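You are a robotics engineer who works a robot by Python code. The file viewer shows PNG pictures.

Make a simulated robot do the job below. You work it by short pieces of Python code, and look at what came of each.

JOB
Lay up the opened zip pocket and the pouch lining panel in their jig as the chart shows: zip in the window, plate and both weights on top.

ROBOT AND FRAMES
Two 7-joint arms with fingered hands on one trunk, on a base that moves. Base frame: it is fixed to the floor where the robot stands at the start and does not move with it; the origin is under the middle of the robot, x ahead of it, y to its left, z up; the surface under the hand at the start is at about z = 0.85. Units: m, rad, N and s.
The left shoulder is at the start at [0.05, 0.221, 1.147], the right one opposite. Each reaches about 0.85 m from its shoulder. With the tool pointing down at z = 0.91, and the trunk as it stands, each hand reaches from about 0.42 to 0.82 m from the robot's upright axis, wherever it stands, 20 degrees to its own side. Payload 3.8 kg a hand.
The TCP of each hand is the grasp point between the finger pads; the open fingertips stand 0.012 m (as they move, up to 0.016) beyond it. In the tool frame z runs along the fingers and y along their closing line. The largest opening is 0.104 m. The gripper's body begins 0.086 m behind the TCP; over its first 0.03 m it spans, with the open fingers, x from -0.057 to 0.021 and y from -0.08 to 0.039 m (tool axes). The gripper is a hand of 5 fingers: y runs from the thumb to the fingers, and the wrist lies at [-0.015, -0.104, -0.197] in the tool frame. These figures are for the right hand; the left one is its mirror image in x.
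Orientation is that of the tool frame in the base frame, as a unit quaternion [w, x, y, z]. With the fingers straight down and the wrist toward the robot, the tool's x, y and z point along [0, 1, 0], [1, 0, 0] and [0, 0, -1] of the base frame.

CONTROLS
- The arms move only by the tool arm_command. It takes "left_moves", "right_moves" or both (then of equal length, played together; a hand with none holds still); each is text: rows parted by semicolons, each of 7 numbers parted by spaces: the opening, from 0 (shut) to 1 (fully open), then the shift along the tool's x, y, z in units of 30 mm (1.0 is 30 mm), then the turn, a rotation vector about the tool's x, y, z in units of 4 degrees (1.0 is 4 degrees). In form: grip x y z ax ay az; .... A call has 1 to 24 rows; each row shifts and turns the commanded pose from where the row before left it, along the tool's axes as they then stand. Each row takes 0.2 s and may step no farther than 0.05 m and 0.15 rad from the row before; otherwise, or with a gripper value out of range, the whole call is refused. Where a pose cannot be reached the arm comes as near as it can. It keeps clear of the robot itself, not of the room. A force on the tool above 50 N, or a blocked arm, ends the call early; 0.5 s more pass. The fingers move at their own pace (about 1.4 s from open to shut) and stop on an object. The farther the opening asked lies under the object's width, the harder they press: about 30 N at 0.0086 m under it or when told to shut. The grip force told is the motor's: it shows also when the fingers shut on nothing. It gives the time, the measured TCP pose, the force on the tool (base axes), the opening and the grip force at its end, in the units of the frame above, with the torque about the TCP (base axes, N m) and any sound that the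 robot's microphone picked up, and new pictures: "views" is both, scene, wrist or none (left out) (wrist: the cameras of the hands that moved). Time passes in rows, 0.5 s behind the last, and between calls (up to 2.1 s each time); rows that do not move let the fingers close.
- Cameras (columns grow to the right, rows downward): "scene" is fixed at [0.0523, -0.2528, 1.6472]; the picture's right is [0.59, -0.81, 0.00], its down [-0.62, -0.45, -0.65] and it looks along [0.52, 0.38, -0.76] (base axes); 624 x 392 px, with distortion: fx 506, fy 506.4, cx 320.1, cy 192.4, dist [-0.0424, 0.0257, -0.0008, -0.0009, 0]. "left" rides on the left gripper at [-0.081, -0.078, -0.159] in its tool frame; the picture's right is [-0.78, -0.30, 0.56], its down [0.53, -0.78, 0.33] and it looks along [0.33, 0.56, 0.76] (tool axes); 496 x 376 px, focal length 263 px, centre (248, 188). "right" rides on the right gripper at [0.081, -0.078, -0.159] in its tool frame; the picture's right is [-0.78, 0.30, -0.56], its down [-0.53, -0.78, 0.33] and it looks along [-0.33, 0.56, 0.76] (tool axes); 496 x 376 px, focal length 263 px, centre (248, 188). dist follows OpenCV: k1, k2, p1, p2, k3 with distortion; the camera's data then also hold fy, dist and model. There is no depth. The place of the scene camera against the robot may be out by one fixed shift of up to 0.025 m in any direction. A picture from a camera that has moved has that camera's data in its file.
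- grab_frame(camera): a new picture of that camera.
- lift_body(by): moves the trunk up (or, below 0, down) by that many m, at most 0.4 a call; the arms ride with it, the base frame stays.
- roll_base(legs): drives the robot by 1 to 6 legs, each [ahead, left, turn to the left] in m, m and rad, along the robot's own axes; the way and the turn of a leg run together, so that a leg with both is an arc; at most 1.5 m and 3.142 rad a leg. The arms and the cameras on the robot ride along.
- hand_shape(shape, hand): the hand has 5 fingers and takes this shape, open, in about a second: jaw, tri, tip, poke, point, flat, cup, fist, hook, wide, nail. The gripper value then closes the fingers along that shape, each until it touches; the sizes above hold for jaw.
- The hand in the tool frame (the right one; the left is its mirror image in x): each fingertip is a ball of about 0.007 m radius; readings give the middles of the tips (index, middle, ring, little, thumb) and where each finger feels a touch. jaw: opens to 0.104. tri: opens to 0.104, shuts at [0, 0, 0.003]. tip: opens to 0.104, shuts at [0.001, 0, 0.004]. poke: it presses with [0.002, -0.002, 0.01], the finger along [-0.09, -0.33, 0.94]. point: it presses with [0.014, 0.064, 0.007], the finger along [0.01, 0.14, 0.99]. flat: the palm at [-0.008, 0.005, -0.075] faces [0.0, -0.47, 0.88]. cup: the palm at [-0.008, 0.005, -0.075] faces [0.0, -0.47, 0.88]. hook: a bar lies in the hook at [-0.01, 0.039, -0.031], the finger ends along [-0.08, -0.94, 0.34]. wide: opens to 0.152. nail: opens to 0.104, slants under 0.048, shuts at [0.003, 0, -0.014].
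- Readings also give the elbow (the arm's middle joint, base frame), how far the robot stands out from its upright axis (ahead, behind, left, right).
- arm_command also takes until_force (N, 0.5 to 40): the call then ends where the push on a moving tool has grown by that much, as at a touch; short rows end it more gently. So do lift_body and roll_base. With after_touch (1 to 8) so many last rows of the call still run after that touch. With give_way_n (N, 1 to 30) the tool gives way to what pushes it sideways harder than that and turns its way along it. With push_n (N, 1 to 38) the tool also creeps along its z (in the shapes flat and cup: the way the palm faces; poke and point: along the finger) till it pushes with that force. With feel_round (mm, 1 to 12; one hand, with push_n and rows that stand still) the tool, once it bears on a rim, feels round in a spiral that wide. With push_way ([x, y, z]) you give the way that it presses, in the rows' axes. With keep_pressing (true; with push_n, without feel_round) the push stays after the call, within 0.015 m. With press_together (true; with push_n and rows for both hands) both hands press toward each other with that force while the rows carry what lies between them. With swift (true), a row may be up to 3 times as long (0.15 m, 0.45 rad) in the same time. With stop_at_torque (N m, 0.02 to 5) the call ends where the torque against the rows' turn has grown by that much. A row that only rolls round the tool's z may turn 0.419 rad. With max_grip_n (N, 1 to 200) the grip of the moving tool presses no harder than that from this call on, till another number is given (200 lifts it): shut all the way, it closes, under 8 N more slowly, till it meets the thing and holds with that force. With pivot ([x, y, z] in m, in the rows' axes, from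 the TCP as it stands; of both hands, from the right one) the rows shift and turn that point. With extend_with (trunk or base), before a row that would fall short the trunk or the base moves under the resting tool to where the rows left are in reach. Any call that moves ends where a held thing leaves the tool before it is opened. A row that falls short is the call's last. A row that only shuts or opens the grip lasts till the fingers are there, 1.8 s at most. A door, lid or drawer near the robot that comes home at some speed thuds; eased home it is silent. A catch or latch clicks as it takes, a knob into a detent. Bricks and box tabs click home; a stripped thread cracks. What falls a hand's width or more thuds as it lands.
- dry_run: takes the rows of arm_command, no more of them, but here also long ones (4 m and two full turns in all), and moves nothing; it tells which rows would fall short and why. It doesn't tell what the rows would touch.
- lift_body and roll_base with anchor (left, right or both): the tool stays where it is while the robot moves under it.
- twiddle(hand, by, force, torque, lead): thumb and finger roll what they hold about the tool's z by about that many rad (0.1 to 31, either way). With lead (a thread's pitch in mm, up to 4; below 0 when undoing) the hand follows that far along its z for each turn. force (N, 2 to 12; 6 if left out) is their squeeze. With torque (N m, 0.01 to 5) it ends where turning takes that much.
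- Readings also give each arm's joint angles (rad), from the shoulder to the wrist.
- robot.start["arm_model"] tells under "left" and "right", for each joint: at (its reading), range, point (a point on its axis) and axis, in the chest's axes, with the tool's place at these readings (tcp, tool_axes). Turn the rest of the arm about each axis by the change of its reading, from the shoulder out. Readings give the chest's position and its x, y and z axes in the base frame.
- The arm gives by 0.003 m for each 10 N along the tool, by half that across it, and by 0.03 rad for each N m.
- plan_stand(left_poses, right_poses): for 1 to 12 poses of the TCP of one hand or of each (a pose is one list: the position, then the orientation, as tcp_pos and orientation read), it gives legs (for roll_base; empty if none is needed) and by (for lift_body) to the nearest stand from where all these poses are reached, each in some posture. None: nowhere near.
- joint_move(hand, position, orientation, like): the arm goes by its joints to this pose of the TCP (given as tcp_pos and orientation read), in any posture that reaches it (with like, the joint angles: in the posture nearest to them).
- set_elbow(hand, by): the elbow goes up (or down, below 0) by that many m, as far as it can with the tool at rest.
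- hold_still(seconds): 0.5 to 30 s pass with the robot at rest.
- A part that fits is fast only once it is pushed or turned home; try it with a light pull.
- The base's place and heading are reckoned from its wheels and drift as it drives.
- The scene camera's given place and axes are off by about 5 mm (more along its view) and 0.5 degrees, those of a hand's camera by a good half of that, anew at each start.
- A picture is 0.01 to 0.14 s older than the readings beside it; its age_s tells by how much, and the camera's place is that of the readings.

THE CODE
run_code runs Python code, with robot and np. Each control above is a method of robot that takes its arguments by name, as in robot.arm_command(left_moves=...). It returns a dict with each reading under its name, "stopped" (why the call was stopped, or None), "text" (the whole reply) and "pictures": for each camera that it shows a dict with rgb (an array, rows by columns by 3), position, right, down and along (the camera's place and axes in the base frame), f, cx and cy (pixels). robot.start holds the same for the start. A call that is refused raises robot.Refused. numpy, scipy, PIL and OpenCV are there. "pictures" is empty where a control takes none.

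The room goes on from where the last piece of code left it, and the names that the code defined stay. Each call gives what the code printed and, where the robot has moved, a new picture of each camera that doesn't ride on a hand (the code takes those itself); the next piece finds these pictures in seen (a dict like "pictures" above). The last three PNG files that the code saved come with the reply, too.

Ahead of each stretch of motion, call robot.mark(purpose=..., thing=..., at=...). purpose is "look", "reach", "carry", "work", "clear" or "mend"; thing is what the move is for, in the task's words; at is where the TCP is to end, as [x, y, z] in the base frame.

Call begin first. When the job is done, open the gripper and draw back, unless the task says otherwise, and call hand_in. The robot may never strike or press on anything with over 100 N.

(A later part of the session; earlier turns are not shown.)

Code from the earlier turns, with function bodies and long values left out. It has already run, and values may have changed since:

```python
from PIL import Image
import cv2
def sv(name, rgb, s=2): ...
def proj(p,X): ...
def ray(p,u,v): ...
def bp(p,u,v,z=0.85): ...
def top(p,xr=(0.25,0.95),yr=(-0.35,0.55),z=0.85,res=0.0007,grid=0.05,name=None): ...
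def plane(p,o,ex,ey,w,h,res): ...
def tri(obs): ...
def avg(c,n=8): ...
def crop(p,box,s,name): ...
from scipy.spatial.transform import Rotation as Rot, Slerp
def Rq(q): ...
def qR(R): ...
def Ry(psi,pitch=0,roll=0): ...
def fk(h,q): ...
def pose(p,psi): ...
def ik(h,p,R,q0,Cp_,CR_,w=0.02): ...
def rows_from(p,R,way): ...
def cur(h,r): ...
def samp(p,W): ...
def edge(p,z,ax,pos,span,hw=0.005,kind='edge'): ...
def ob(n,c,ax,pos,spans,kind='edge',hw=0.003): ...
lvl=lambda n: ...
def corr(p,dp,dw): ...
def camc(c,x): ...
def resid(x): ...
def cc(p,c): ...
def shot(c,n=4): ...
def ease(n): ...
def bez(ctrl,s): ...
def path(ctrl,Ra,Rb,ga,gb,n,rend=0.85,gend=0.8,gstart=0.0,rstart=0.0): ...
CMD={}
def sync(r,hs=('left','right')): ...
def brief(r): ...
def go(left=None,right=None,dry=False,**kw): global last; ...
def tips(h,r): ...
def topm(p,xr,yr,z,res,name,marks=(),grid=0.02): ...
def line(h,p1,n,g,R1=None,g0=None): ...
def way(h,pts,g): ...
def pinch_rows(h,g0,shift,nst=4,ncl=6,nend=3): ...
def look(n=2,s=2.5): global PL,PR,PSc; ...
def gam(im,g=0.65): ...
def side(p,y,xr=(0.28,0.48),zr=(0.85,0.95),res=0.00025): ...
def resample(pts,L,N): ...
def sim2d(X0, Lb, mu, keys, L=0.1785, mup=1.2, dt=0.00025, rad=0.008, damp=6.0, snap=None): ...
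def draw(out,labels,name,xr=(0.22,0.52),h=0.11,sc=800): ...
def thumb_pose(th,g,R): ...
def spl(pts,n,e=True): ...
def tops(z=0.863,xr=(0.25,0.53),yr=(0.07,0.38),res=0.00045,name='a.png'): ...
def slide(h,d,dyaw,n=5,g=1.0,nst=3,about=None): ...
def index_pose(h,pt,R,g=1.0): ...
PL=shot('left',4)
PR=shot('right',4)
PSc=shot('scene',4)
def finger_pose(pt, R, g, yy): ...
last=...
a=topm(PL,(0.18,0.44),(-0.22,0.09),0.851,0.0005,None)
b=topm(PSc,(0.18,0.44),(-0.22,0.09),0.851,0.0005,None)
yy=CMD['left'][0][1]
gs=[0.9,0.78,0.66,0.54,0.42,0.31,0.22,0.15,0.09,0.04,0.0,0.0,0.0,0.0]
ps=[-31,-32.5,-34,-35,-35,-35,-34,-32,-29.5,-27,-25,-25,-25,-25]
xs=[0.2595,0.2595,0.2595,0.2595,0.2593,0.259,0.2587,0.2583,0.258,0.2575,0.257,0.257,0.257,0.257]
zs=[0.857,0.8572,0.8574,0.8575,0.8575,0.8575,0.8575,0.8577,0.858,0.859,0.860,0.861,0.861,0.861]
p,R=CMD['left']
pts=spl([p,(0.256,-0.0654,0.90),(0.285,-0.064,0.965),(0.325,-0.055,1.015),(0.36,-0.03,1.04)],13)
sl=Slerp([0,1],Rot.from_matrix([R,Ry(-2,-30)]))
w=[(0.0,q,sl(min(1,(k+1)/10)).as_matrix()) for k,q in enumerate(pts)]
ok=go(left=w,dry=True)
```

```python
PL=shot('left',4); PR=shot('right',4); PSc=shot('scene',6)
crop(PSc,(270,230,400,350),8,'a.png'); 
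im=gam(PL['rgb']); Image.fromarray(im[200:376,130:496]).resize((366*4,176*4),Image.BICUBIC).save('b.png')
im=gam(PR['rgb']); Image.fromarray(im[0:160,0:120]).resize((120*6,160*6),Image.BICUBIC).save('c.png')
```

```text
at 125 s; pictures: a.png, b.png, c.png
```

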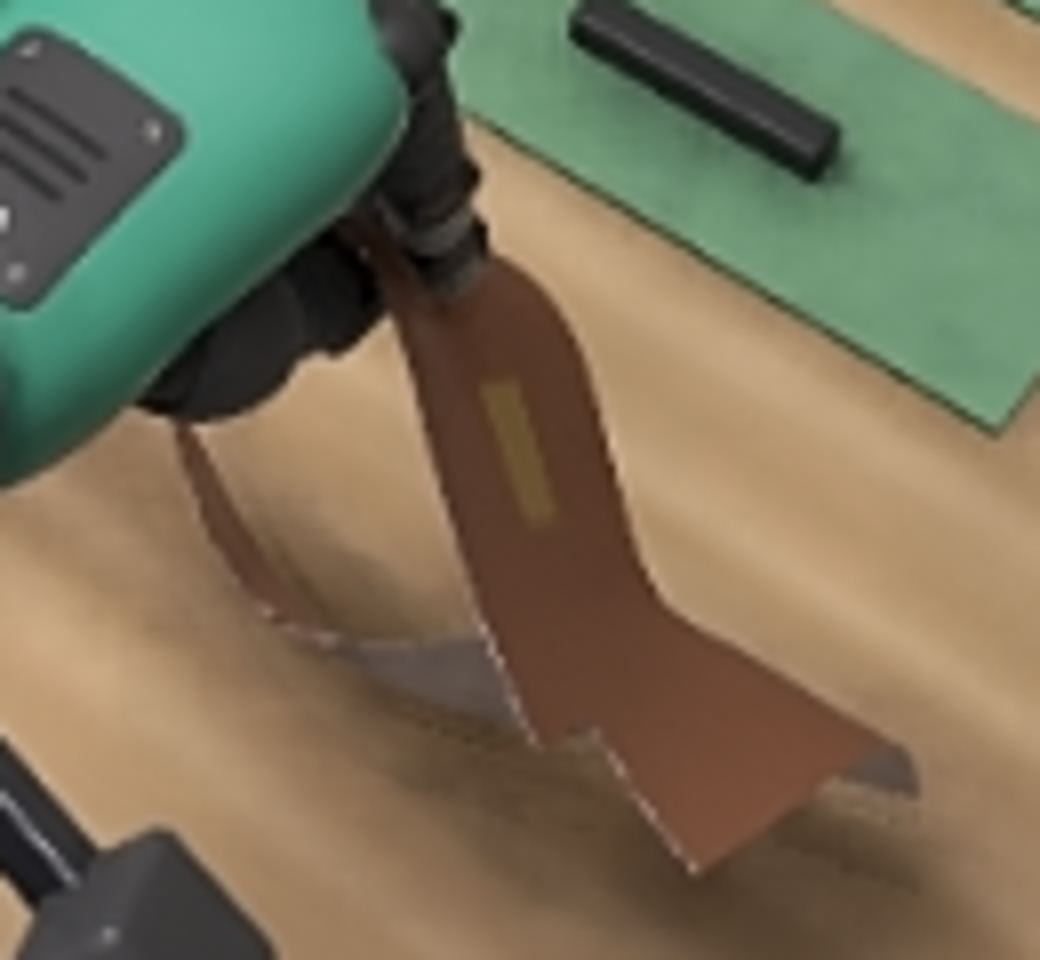

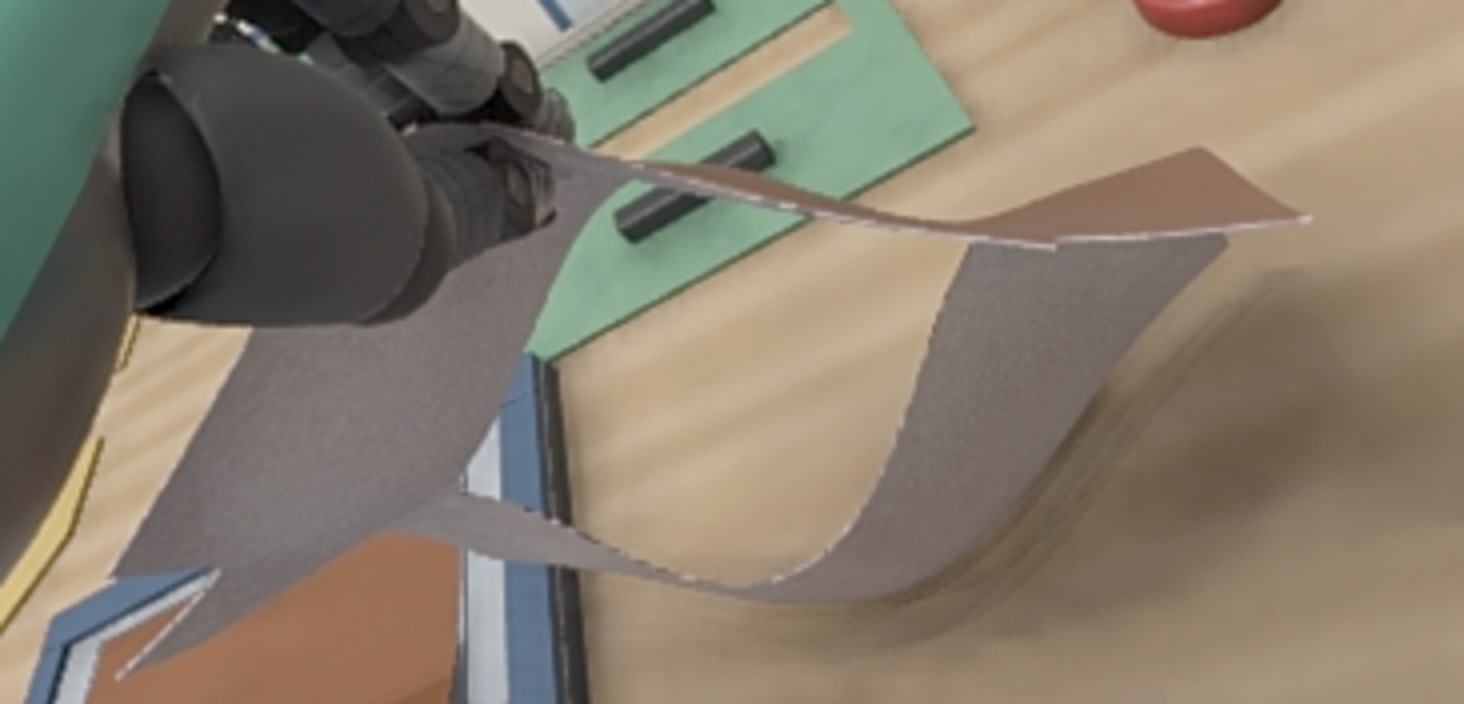

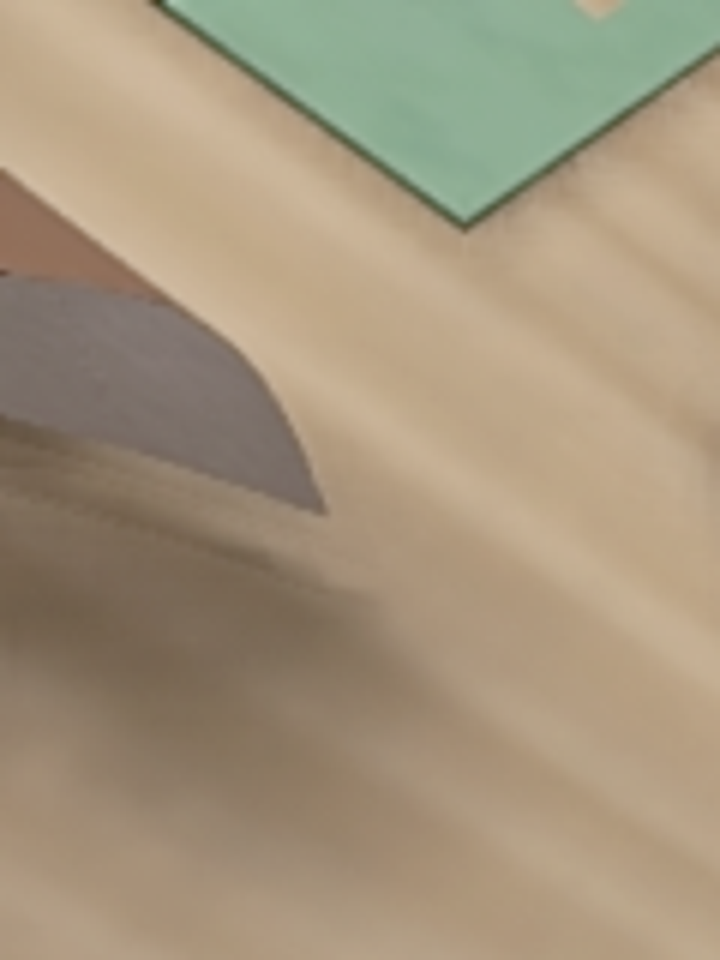

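```python
S=lambda u,v:(PSc,270+u/8-0.5,230+v/8-0.5)
L=lambda u,v:(PL,130+u/4-0.5,200+v/4-0.5)
Rr=lambda u,v:(PR,u/6-0.5,v/6-0.5)
print('A',tri([S(697,873),L(1310,218)]))
print('B',tri([S(542,748),L(1056,248)]))
print('C',tri([S(920,797),L(1228,245),Rr(328,515)]))
# curve matching: for points on a curve in the left picture, show epipolar lines in the scene crop
def epi(src,pts,dst,box,s,name,zr=(0.85,1.06)):
    im=np.array(Image.fromarray(gam(dst['rgb'])).crop(box).resize(((box[2]-box[0])*s,(box[3]-box[1])*s),Image.BICUBIC))
    cols=[(255,0,0),(0,255,0),(0,0,255),(255,255,0),(255,0,255),(0,255,255),(255,255,255),(0,0,0)]
    for i,(p,u,v) in enumerate(pts):
        for zz in np.arange(zr[0],zr[1],0.01):
            X=bp(p,u,v,zz); q=proj(dst,X)[0]; c=(int((q[0]+0.5-box[0])*s),int((q[1]+0.5-box[1])*s))
            cv2.circle(im,c,2,cols[i%8],-1)
            if abs(zz*50-round(zz*50))<1e-6: cv2.putText(im,f'{zz:.2f}'[1:],c,cv2.FONT_HERSHEY_SIMPLEX,0.35,cols[i%8],1)
    Image.fromarray(im).save(name)
epi(PL,[L(1100,400),L(1000,520),L(880,598),L(740,596),L(560,565),L(800,572),L(900,440),L(465,490)],PSc,(270,230,400,350),8,'a.png')
```

```text
A (array([ 0.31047736, -0.13001132,  1.00292939]), [array([-0. ,  0.3]), array([-1. , -0.4])])
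B (array([ 0.30282731, -0.10364222,  1.02825185]), [array([0.3, 0.8]), array([-2.6, -0.4])])
C (array([ 0.4039884 , -0.13264153,  0.87257995]), [array([1. , 0.7]), array([-0.7,  0.7]), array([-0.9, -1. ])])
at 125 s; pictures: a.png
```

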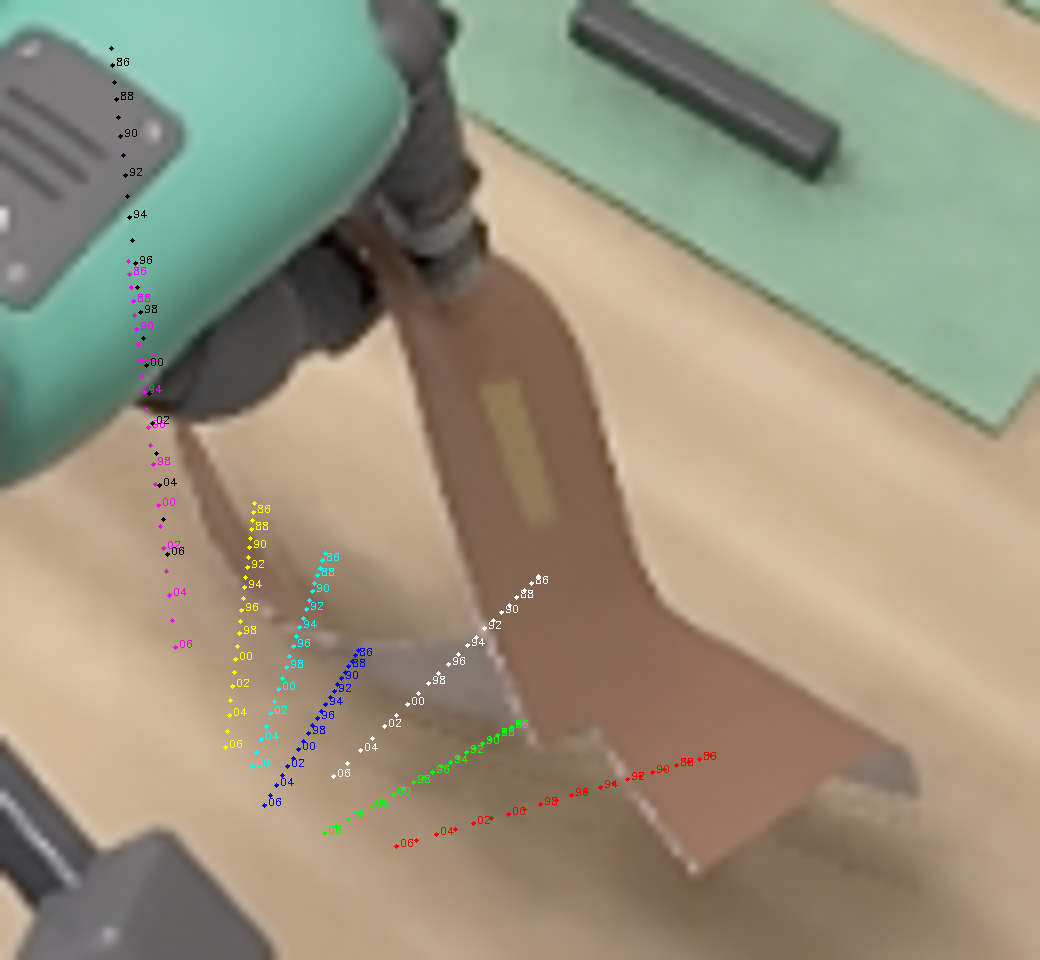

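```python
for (u,v),zz in (((1000,520),0.865),((880,598),0.87),((800,572),0.945),((900,440),0.935),((740,596),0.90)):
    print(np.round(bp(*L(u,v),zz),4))
p,R=cur('left',last)
def mir(X):
    d=R.T@(np.array(X)-p); d[0]=-d[0]+0.002; return p+R@d
im=np.array(Image.fromarray(gam(PL['rgb'])).resize((496*3,376*3),Image.BICUBIC))
for X in ([0.3105,-0.130,1.003],[0.3028,-0.1036,1.028],[0.404,-0.1326,0.8726]):
    for Y,c in ((X,(255,0,0)),(mir(X),(0,255,0))):
        q=proj(PL,np.array(Y))[0]; cv2.circle(im,(int((q[0]+.5)*3),int((q[1]+.5)*3)),5,c,2)
Image.fromarray(im).save('a.png')
Rl=Ry(-2.3,-30)
pts=spl([CMD['left'][0],(0.41,0.03,1.06),(0.49,0.15,1.065),(0.545,0.215,1.055),(0.555,0.224,1.04)],14)
w1=[(0.0,q,Rl) for q in pts]
go(left=w1,dry=True)
w2=[(0.0,np.array([x,0.224,z_]),Rl) for x,z_ in ((0.50,1.015),(0.45,0.985),(0.40,0.945),(0.36,0.91),(0.335,0.89),(0.31,0.885))]
go(left=w1+w2,dry=True)
```

```text
[ 0.37  -0.053  0.865]
[ 0.3613 -0.0195  0.87  ]
[ 0.3299 -0.0311  0.945 ]
[ 0.3519 -0.0556  0.935 ]
[0.357 0.003 0.9  ]
every row is in reach
every row is in reach
at 125 s; pictures: scene, a.png
```

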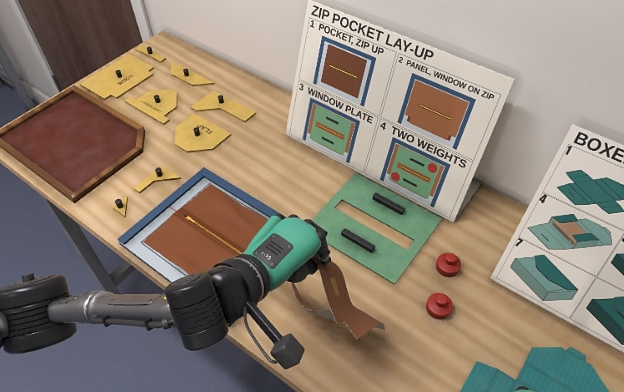

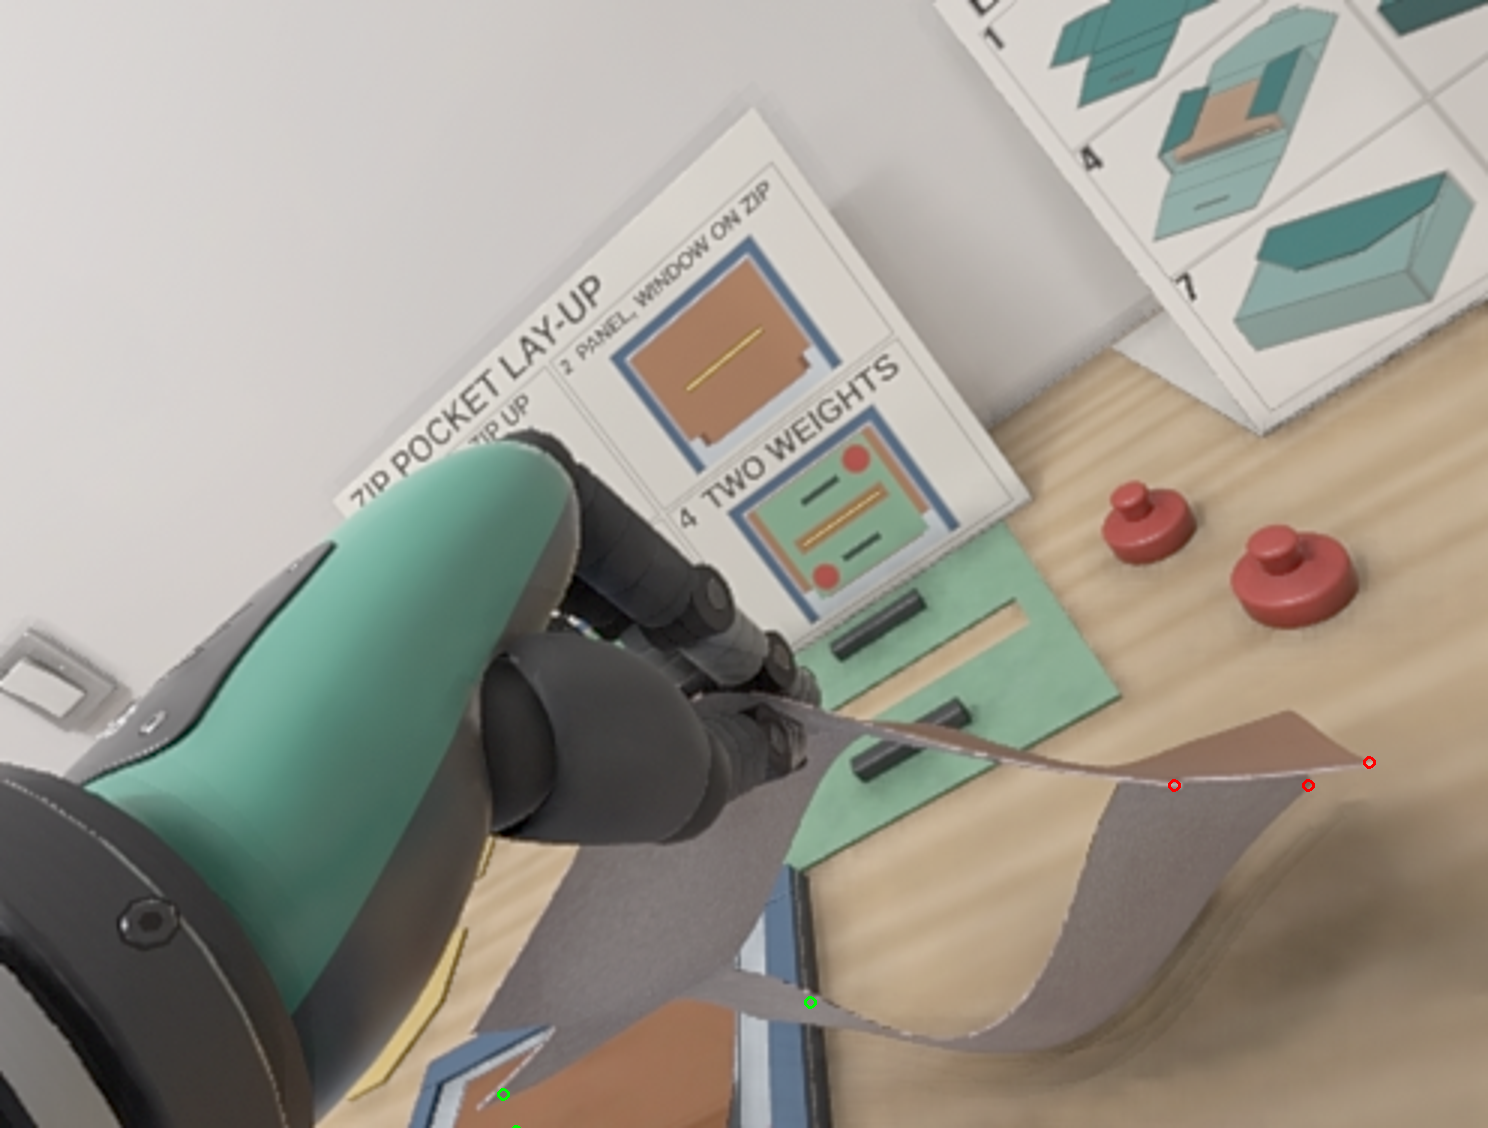

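```python
pts=spl([CMD['left'][0],(0.395,0.025,1.062),(0.46,0.14,1.07),(0.513,0.213,1.058),(0.522,0.224,1.04)],15)
w1=[(0.0,q,Rl) for q in pts]
robot.mark(purpose='carry',thing='lining panel',at=[0.522,0.224,1.04])
r=go(left=w1)
look(3); sv('c.png',PSc['rgb'],2)
```

```text
stopped: None t 128.7
left [0.5235 0.2227 1.0386] yaw -2.5 z [ 0.498 -0.021 -0.867] F [0.4, 0.0, -0.6] T [-0.03, 0.03, -0.06] w 0.0001 gf 13.9
   tips [[-0.0085, 0.0034, 0.0045], [0.0103, 0.0033, 0.005], [0.0269, -0.0004, 0.0009], [0.0431, 0.002, -0.0124], [0.0004, -0.0048, 0.0041]] q [1.141, 0.431, -0.632, 1.428, 0.312, -1.026, 0.538]
right [ 0.2991 -0.3389  1.0107] yaw 0.0 z [ 0.  0. -1.] F [-0.4, -0.2, 0.8] T [0.0, -0.02, -0.03] w 0.0955 gf 0.1
   tips [[0.0001, 0.0536, 0.0041], [-0.0081, -0.0043, -0.0474], [-0.0246, -0.0071, -0.0562], [-0.0375, -0.0082, -0.0624], [0.0003, -0.0544, 0.0032]] q [1.52, 1.473, -1.192, 1.864, -1.789, 1.157, -2.721]
   left joints allow a turn about the tool's z of [1.571, -1.745]
at 129 s; pictures: scene, a.png, b.png, c.png
```

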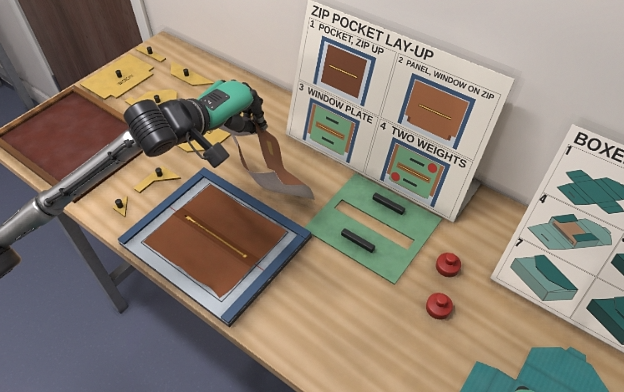

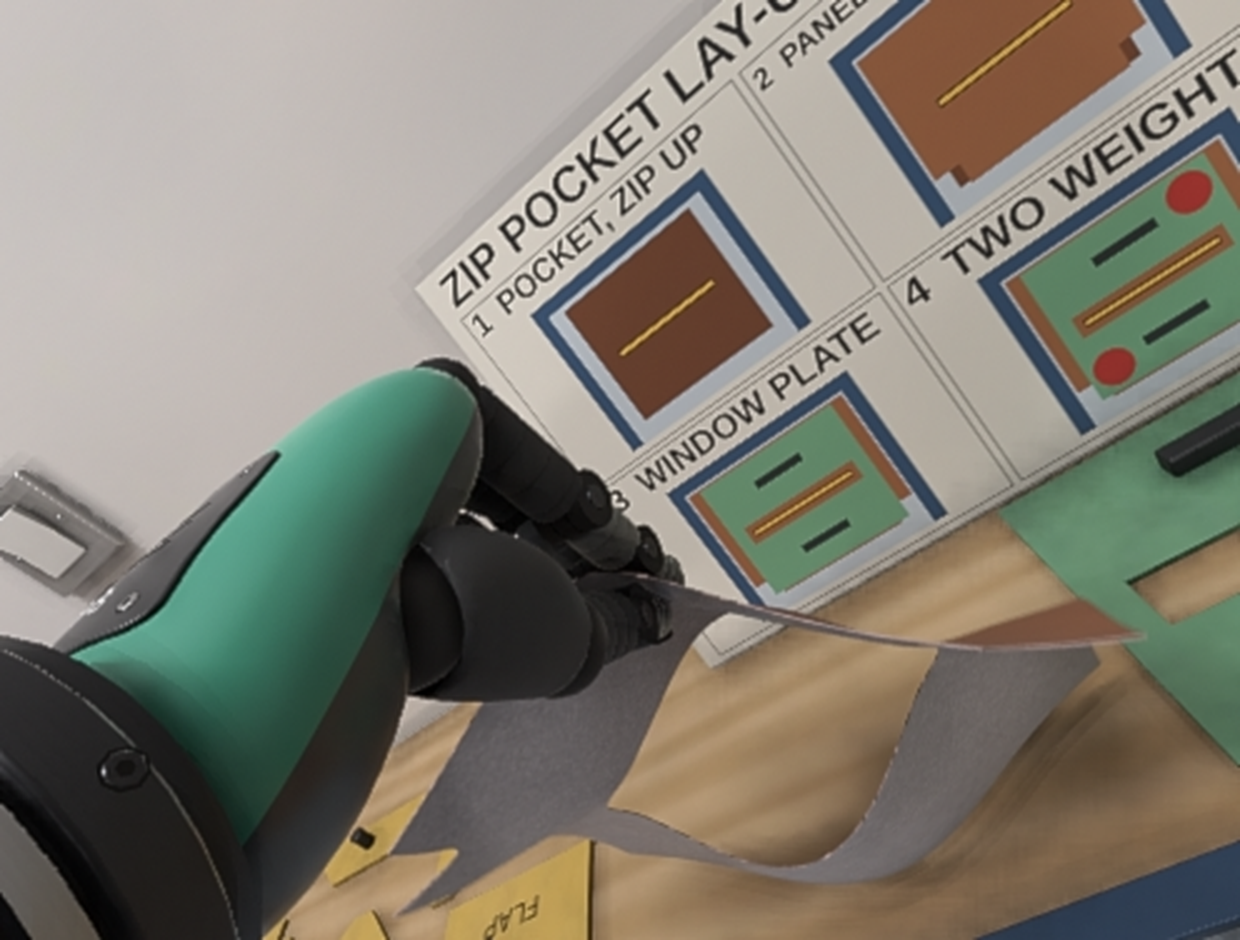

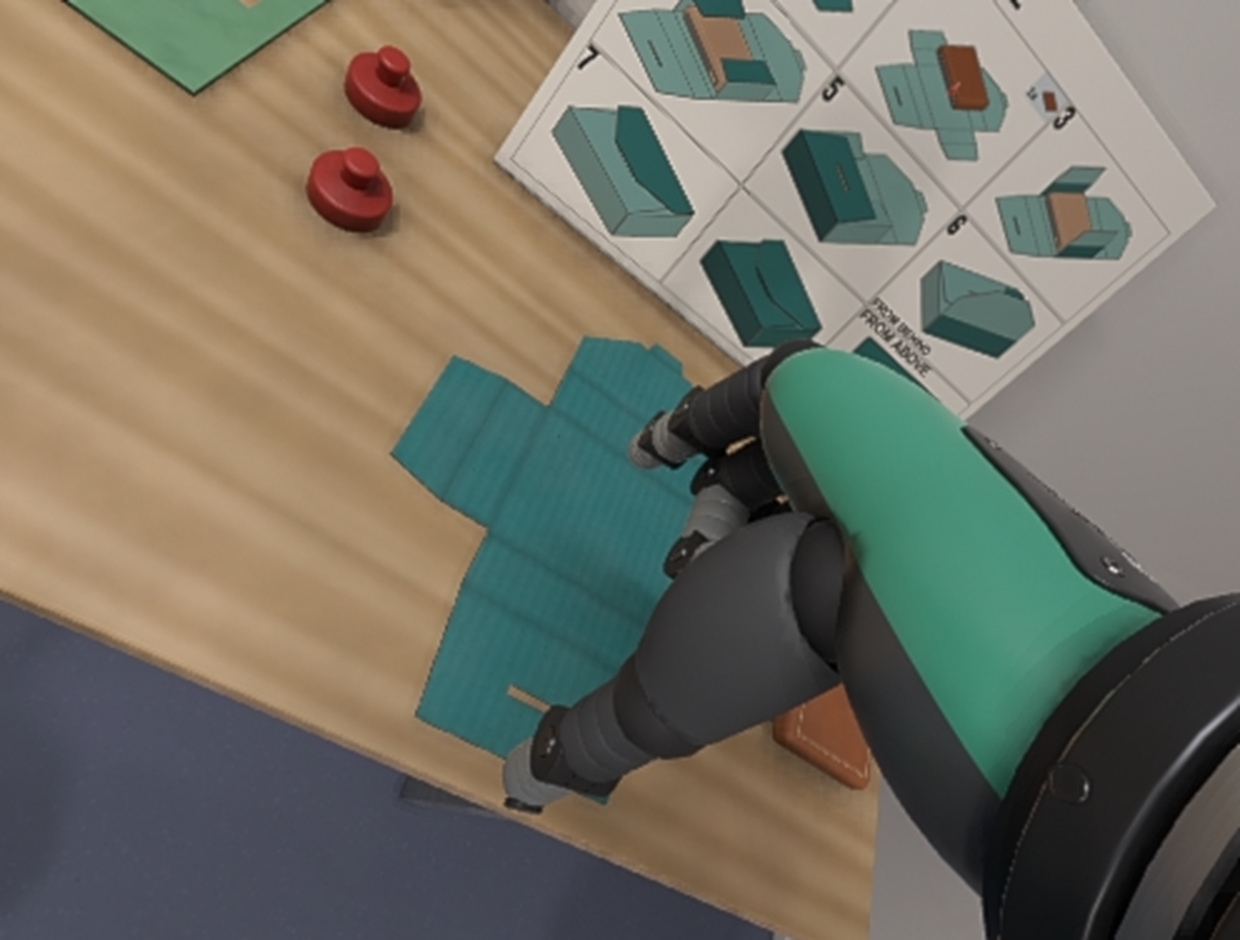

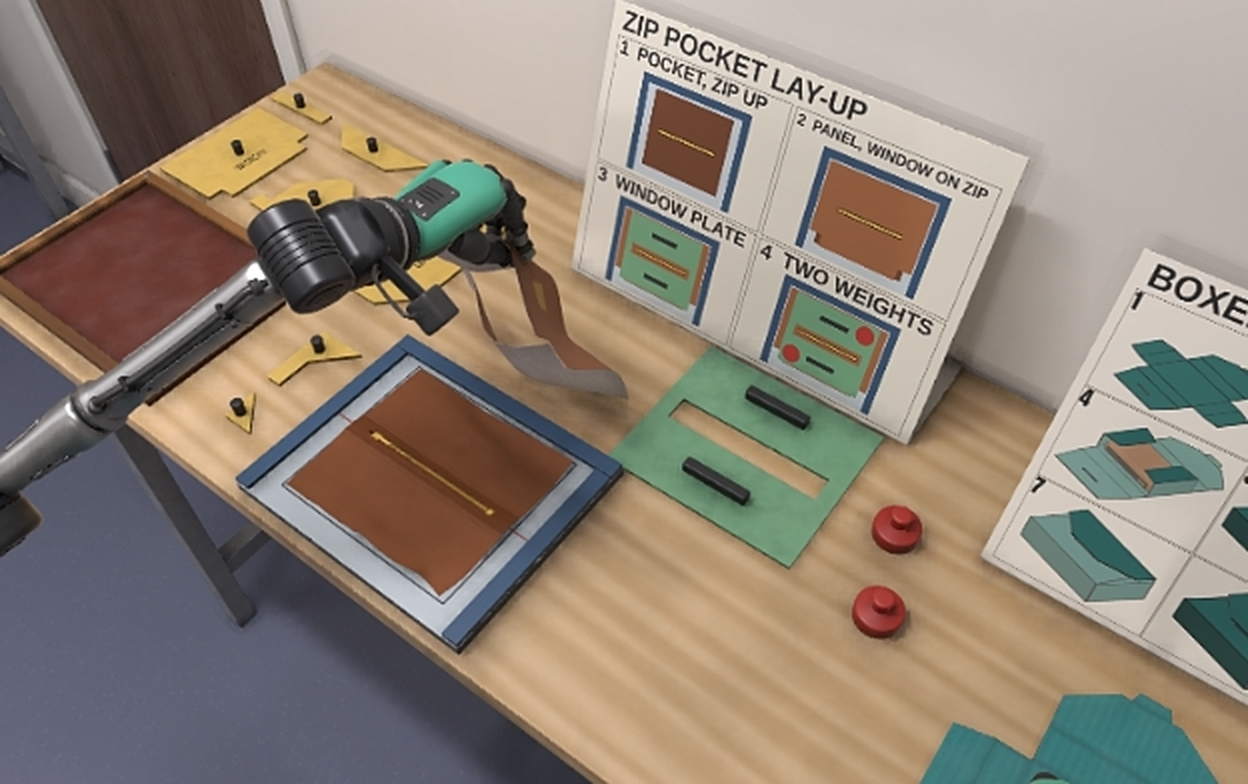

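```python
pts=spl([CMD['left'][0],(0.513,0.224,1.024),(0.488,0.224,1.008),(0.452,0.224,0.985),(0.42,0.224,0.955)],11)
w1=[(0.0,q,Rl) for q in pts]
robot.mark(purpose='carry',thing='lining panel',at=[0.42,0.224,0.955])
r=go(left=w1)
look(3)
```

```text
stopped: None t 131.8
left [0.422  0.2237 0.9538] yaw -2.4 z [ 0.498 -0.017 -0.867] F [0.1, 0.2, 0.1] T [-0.01, 0.0, -0.02] w 0.0001 gf 13.7
   tips [[-0.0085, 0.0034, 0.0045], [0.0103, 0.0033, 0.005], [0.0269, -0.0004, 0.0009], [0.0431, 0.002, -0.0124], [0.0004, -0.0048, 0.0041]] q [0.756, 0.63, -0.609, 1.89, 0.157, -1.061, 0.747]
right [ 0.2991 -0.3389  1.0107] yaw 0.0 z [ 0.  0. -1.] F [0.7, -0.4, 0.2] T [-0.01, 0.02, -0.02] w 0.0955 gf 0.1
   tips [[0.0001, 0.0536, 0.0041], [-0.0081, -0.0043, -0.0474], [-0.0246, -0.0071, -0.0562], [-0.0375, -0.0082, -0.0624], [0.0003, -0.0544, 0.0032]] q [1.518, 1.473, -1.192, 1.864, -1.789, 1.157, -2.721]
   left joints allow a turn about the tool's z of [3.665, -2.443]
at 132 s; pictures: scene, a.png, b.png, c.png
```

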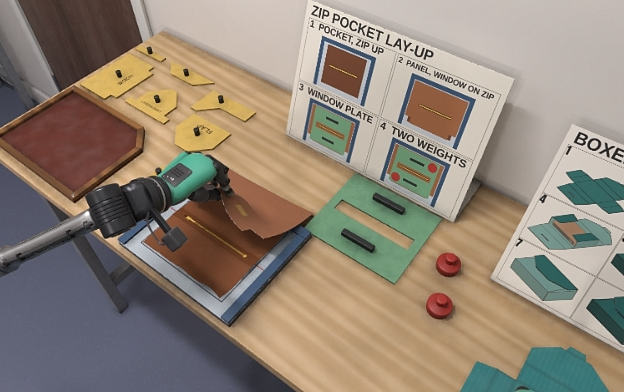

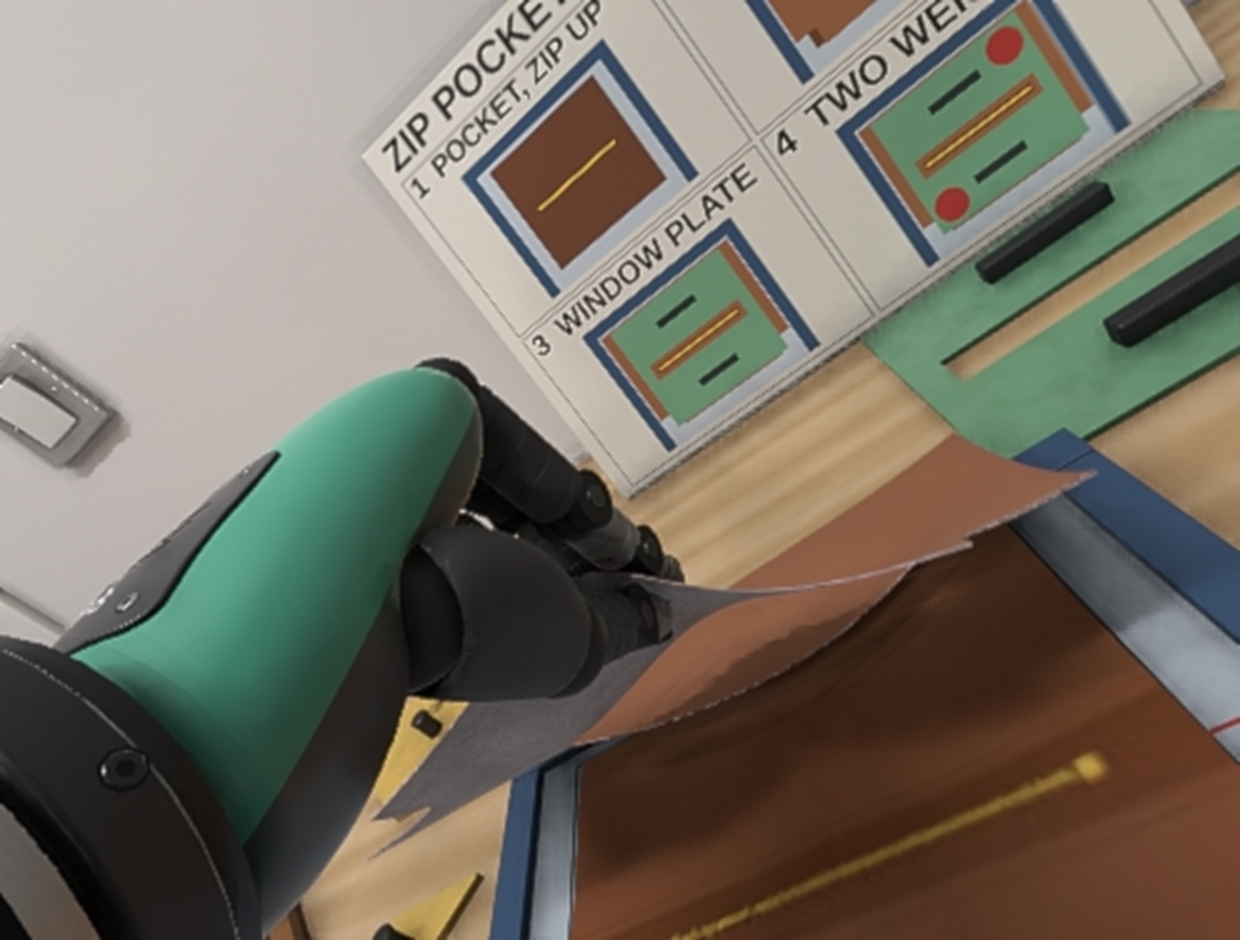

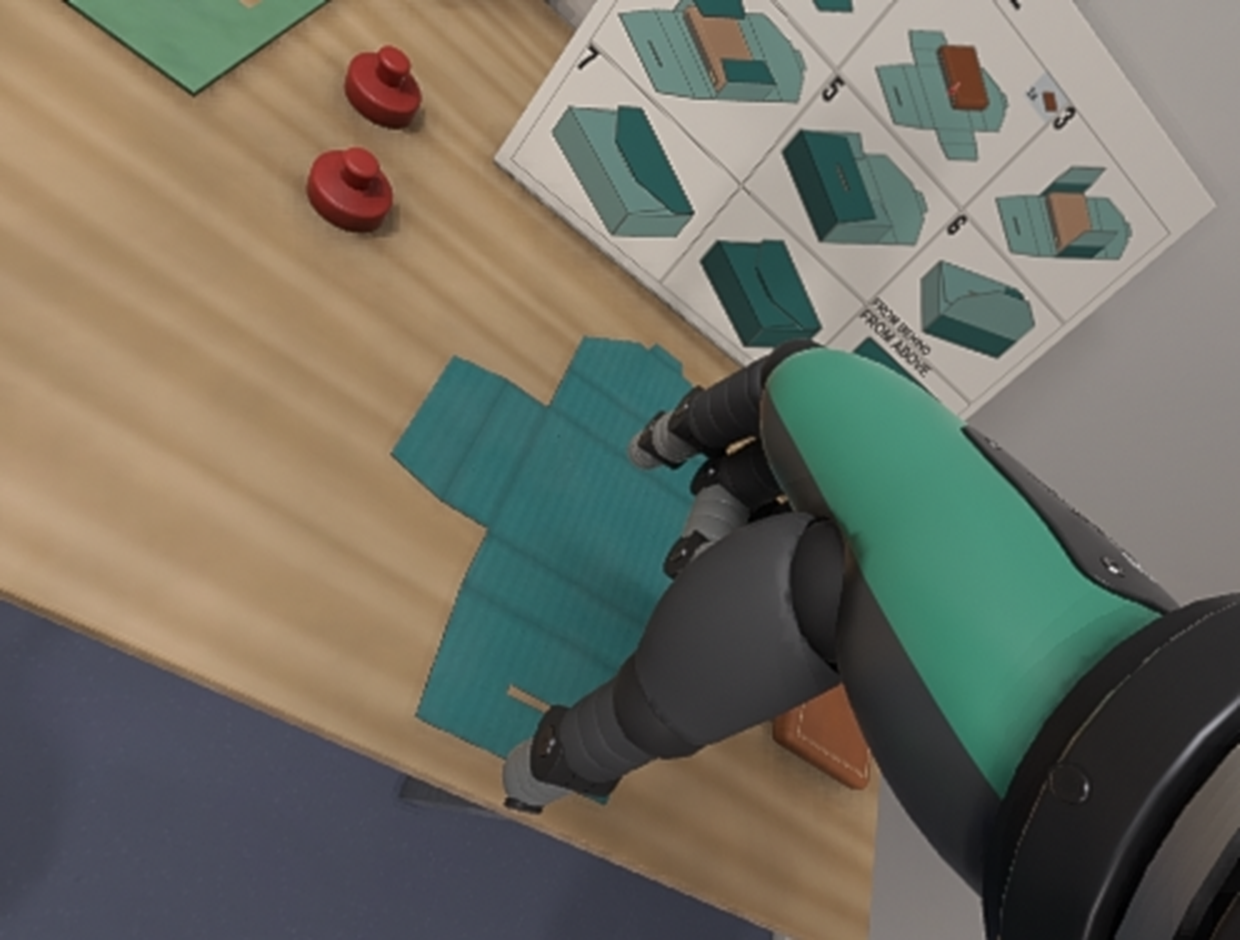

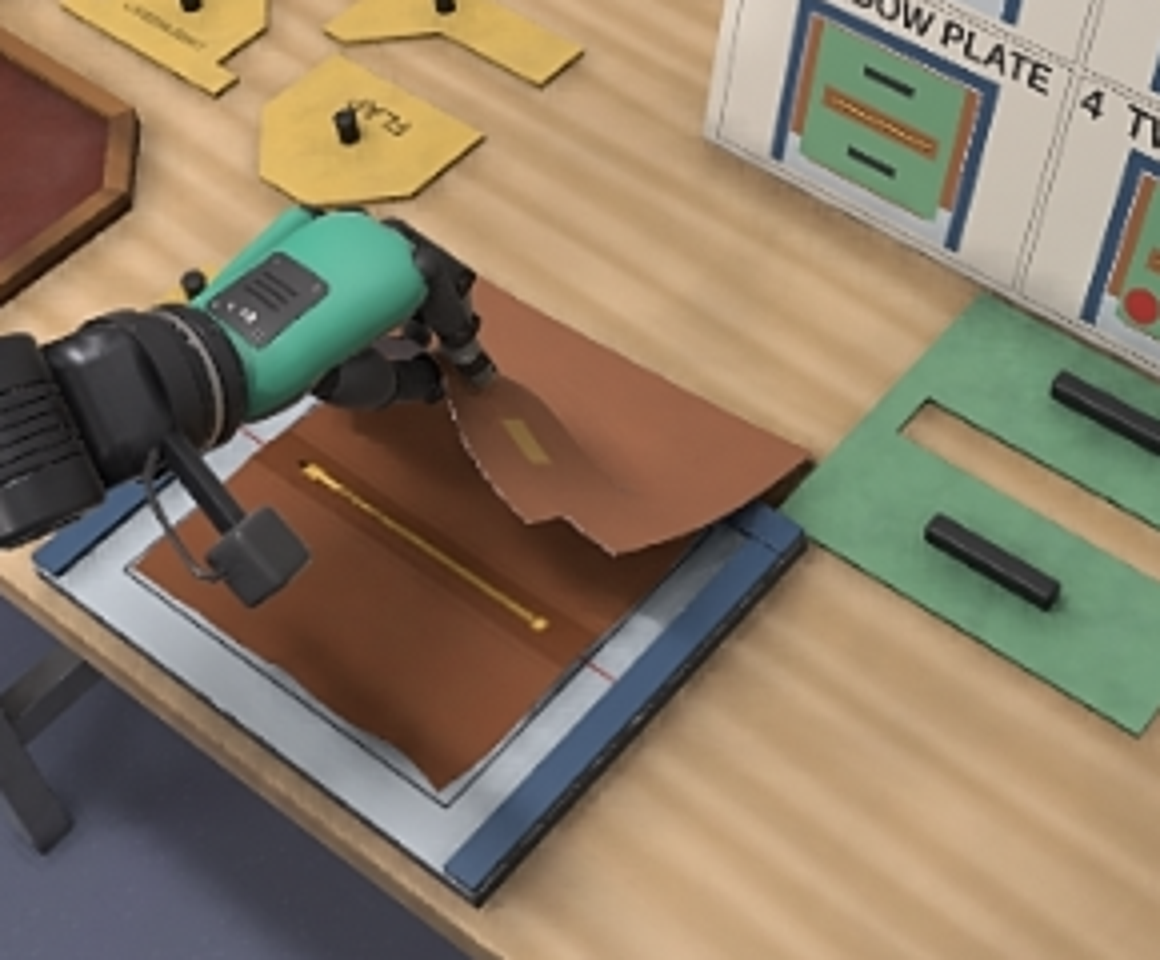

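```python
S4=lambda u,v:(PSc,110+u/4-0.5,100+v/4-0.5)
L25=lambda u,v:(PL,u/2.5-0.5,v/2.5-0.5)
print('C',tri([S4(811,456),L25(953,435)]))
print('A',tri([S4(615,555),L25(1098,473)]))
print('B',tri([S4(527,523),L25(973,545)]))
a=topm(PL,(0.36,0.58),(0.07,0.38),0.868,0.0005,None); b=topm(PSc,(0.36,0.58),(0.07,0.38),0.868,0.0005,None)
Image.fromarray(np.hstack([a,b])).save('a.png')
```

```text
C (array([0.53106317, 0.110871  , 0.86083112]), [array([-0.,  0.]), array([ 0., -0.])])
A (array([0.39372867, 0.11011294, 0.93526252]), [array([-0. ,  0.1]), array([-0.2, -0.1])])
B (array([0.37525484, 0.14033597, 0.95334247]), [array([-0. ,  0.2]), array([-0.8, -0.4])])
at 132 s; pictures: a.png
```

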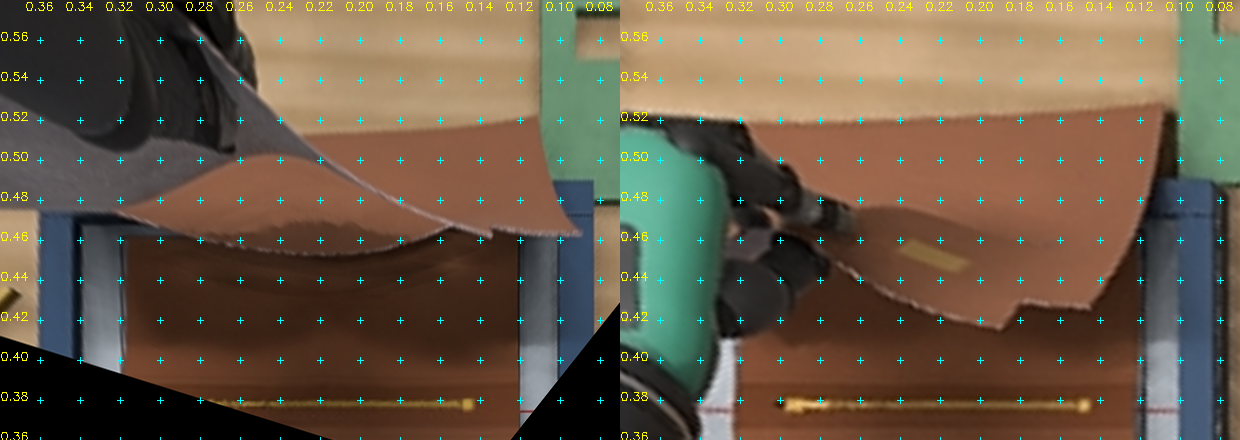

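```python
pts=spl([CMD['left'][0],(0.395,0.2225,0.928),(0.37,0.2215,0.905),(0.35,0.222,0.895)],9)
sl=Slerp([0,1],Rot.from_matrix([Rl,Ry(-4.5,-32)]))
w1=[(0.0,q,sl(min(1,(k+1)/6)).as_matrix()) for k,q in enumerate(pts)]
if go(left=w1,dry=True):
    robot.mark(purpose='carry',thing='lining panel',at=[0.35,0.222,0.895])
    r=go(left=w1)
    look(3)
    a=topm(PL,(0.26,0.53),(0.07,0.38),0.866,0.0005,None); b=topm(PSc,(0.26,0.53),(0.07,0.38),0.866,0.0005,None)
    Image.fromarray(np.hstack([a,b])).save('b.png')
```

```text
every row is in reach
stopped: None t 134.3
left [0.3505 0.2212 0.8966] yaw -4.4 z [ 0.524 -0.042 -0.851] F [0.2, 0.2, -0.3] T [0.01, 0.02, 0.01] w 0.0001 gf 14.1
   tips [[-0.0085, 0.0034, 0.0045], [0.0103, 0.0033, 0.005], [0.0269, -0.0004, 0.0009], [0.0431, 0.002, -0.0124], [0.0004, -0.0048, 0.0041]] q [0.449, 0.754, -0.583, 2.107, -0.033, -0.956, 0.904]
right [ 0.299  -0.3388  1.0108] yaw 0.0 z [ 0.001 -0.001 -1.   ] F [0.1, 0.0, 0.1] T [-0.01, 0.05, 0.0] w 0.0955 gf 0.1
   tips [[0.0001, 0.0536, 0.0041], [-0.0081, -0.0043, -0.0474], [-0.0246, -0.0071, -0.0562], [-0.0375, -0.0082, -0.0624], [0.0003, -0.0544, 0.0032]] q [1.52, 1.473, -1.192, 1.864, -1.787, 1.157, -2.721]
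   left joints allow a turn about the tool's z of [4.189, -2.094]
at 134 s; pictures: scene, a.png, c.png, b.png
```

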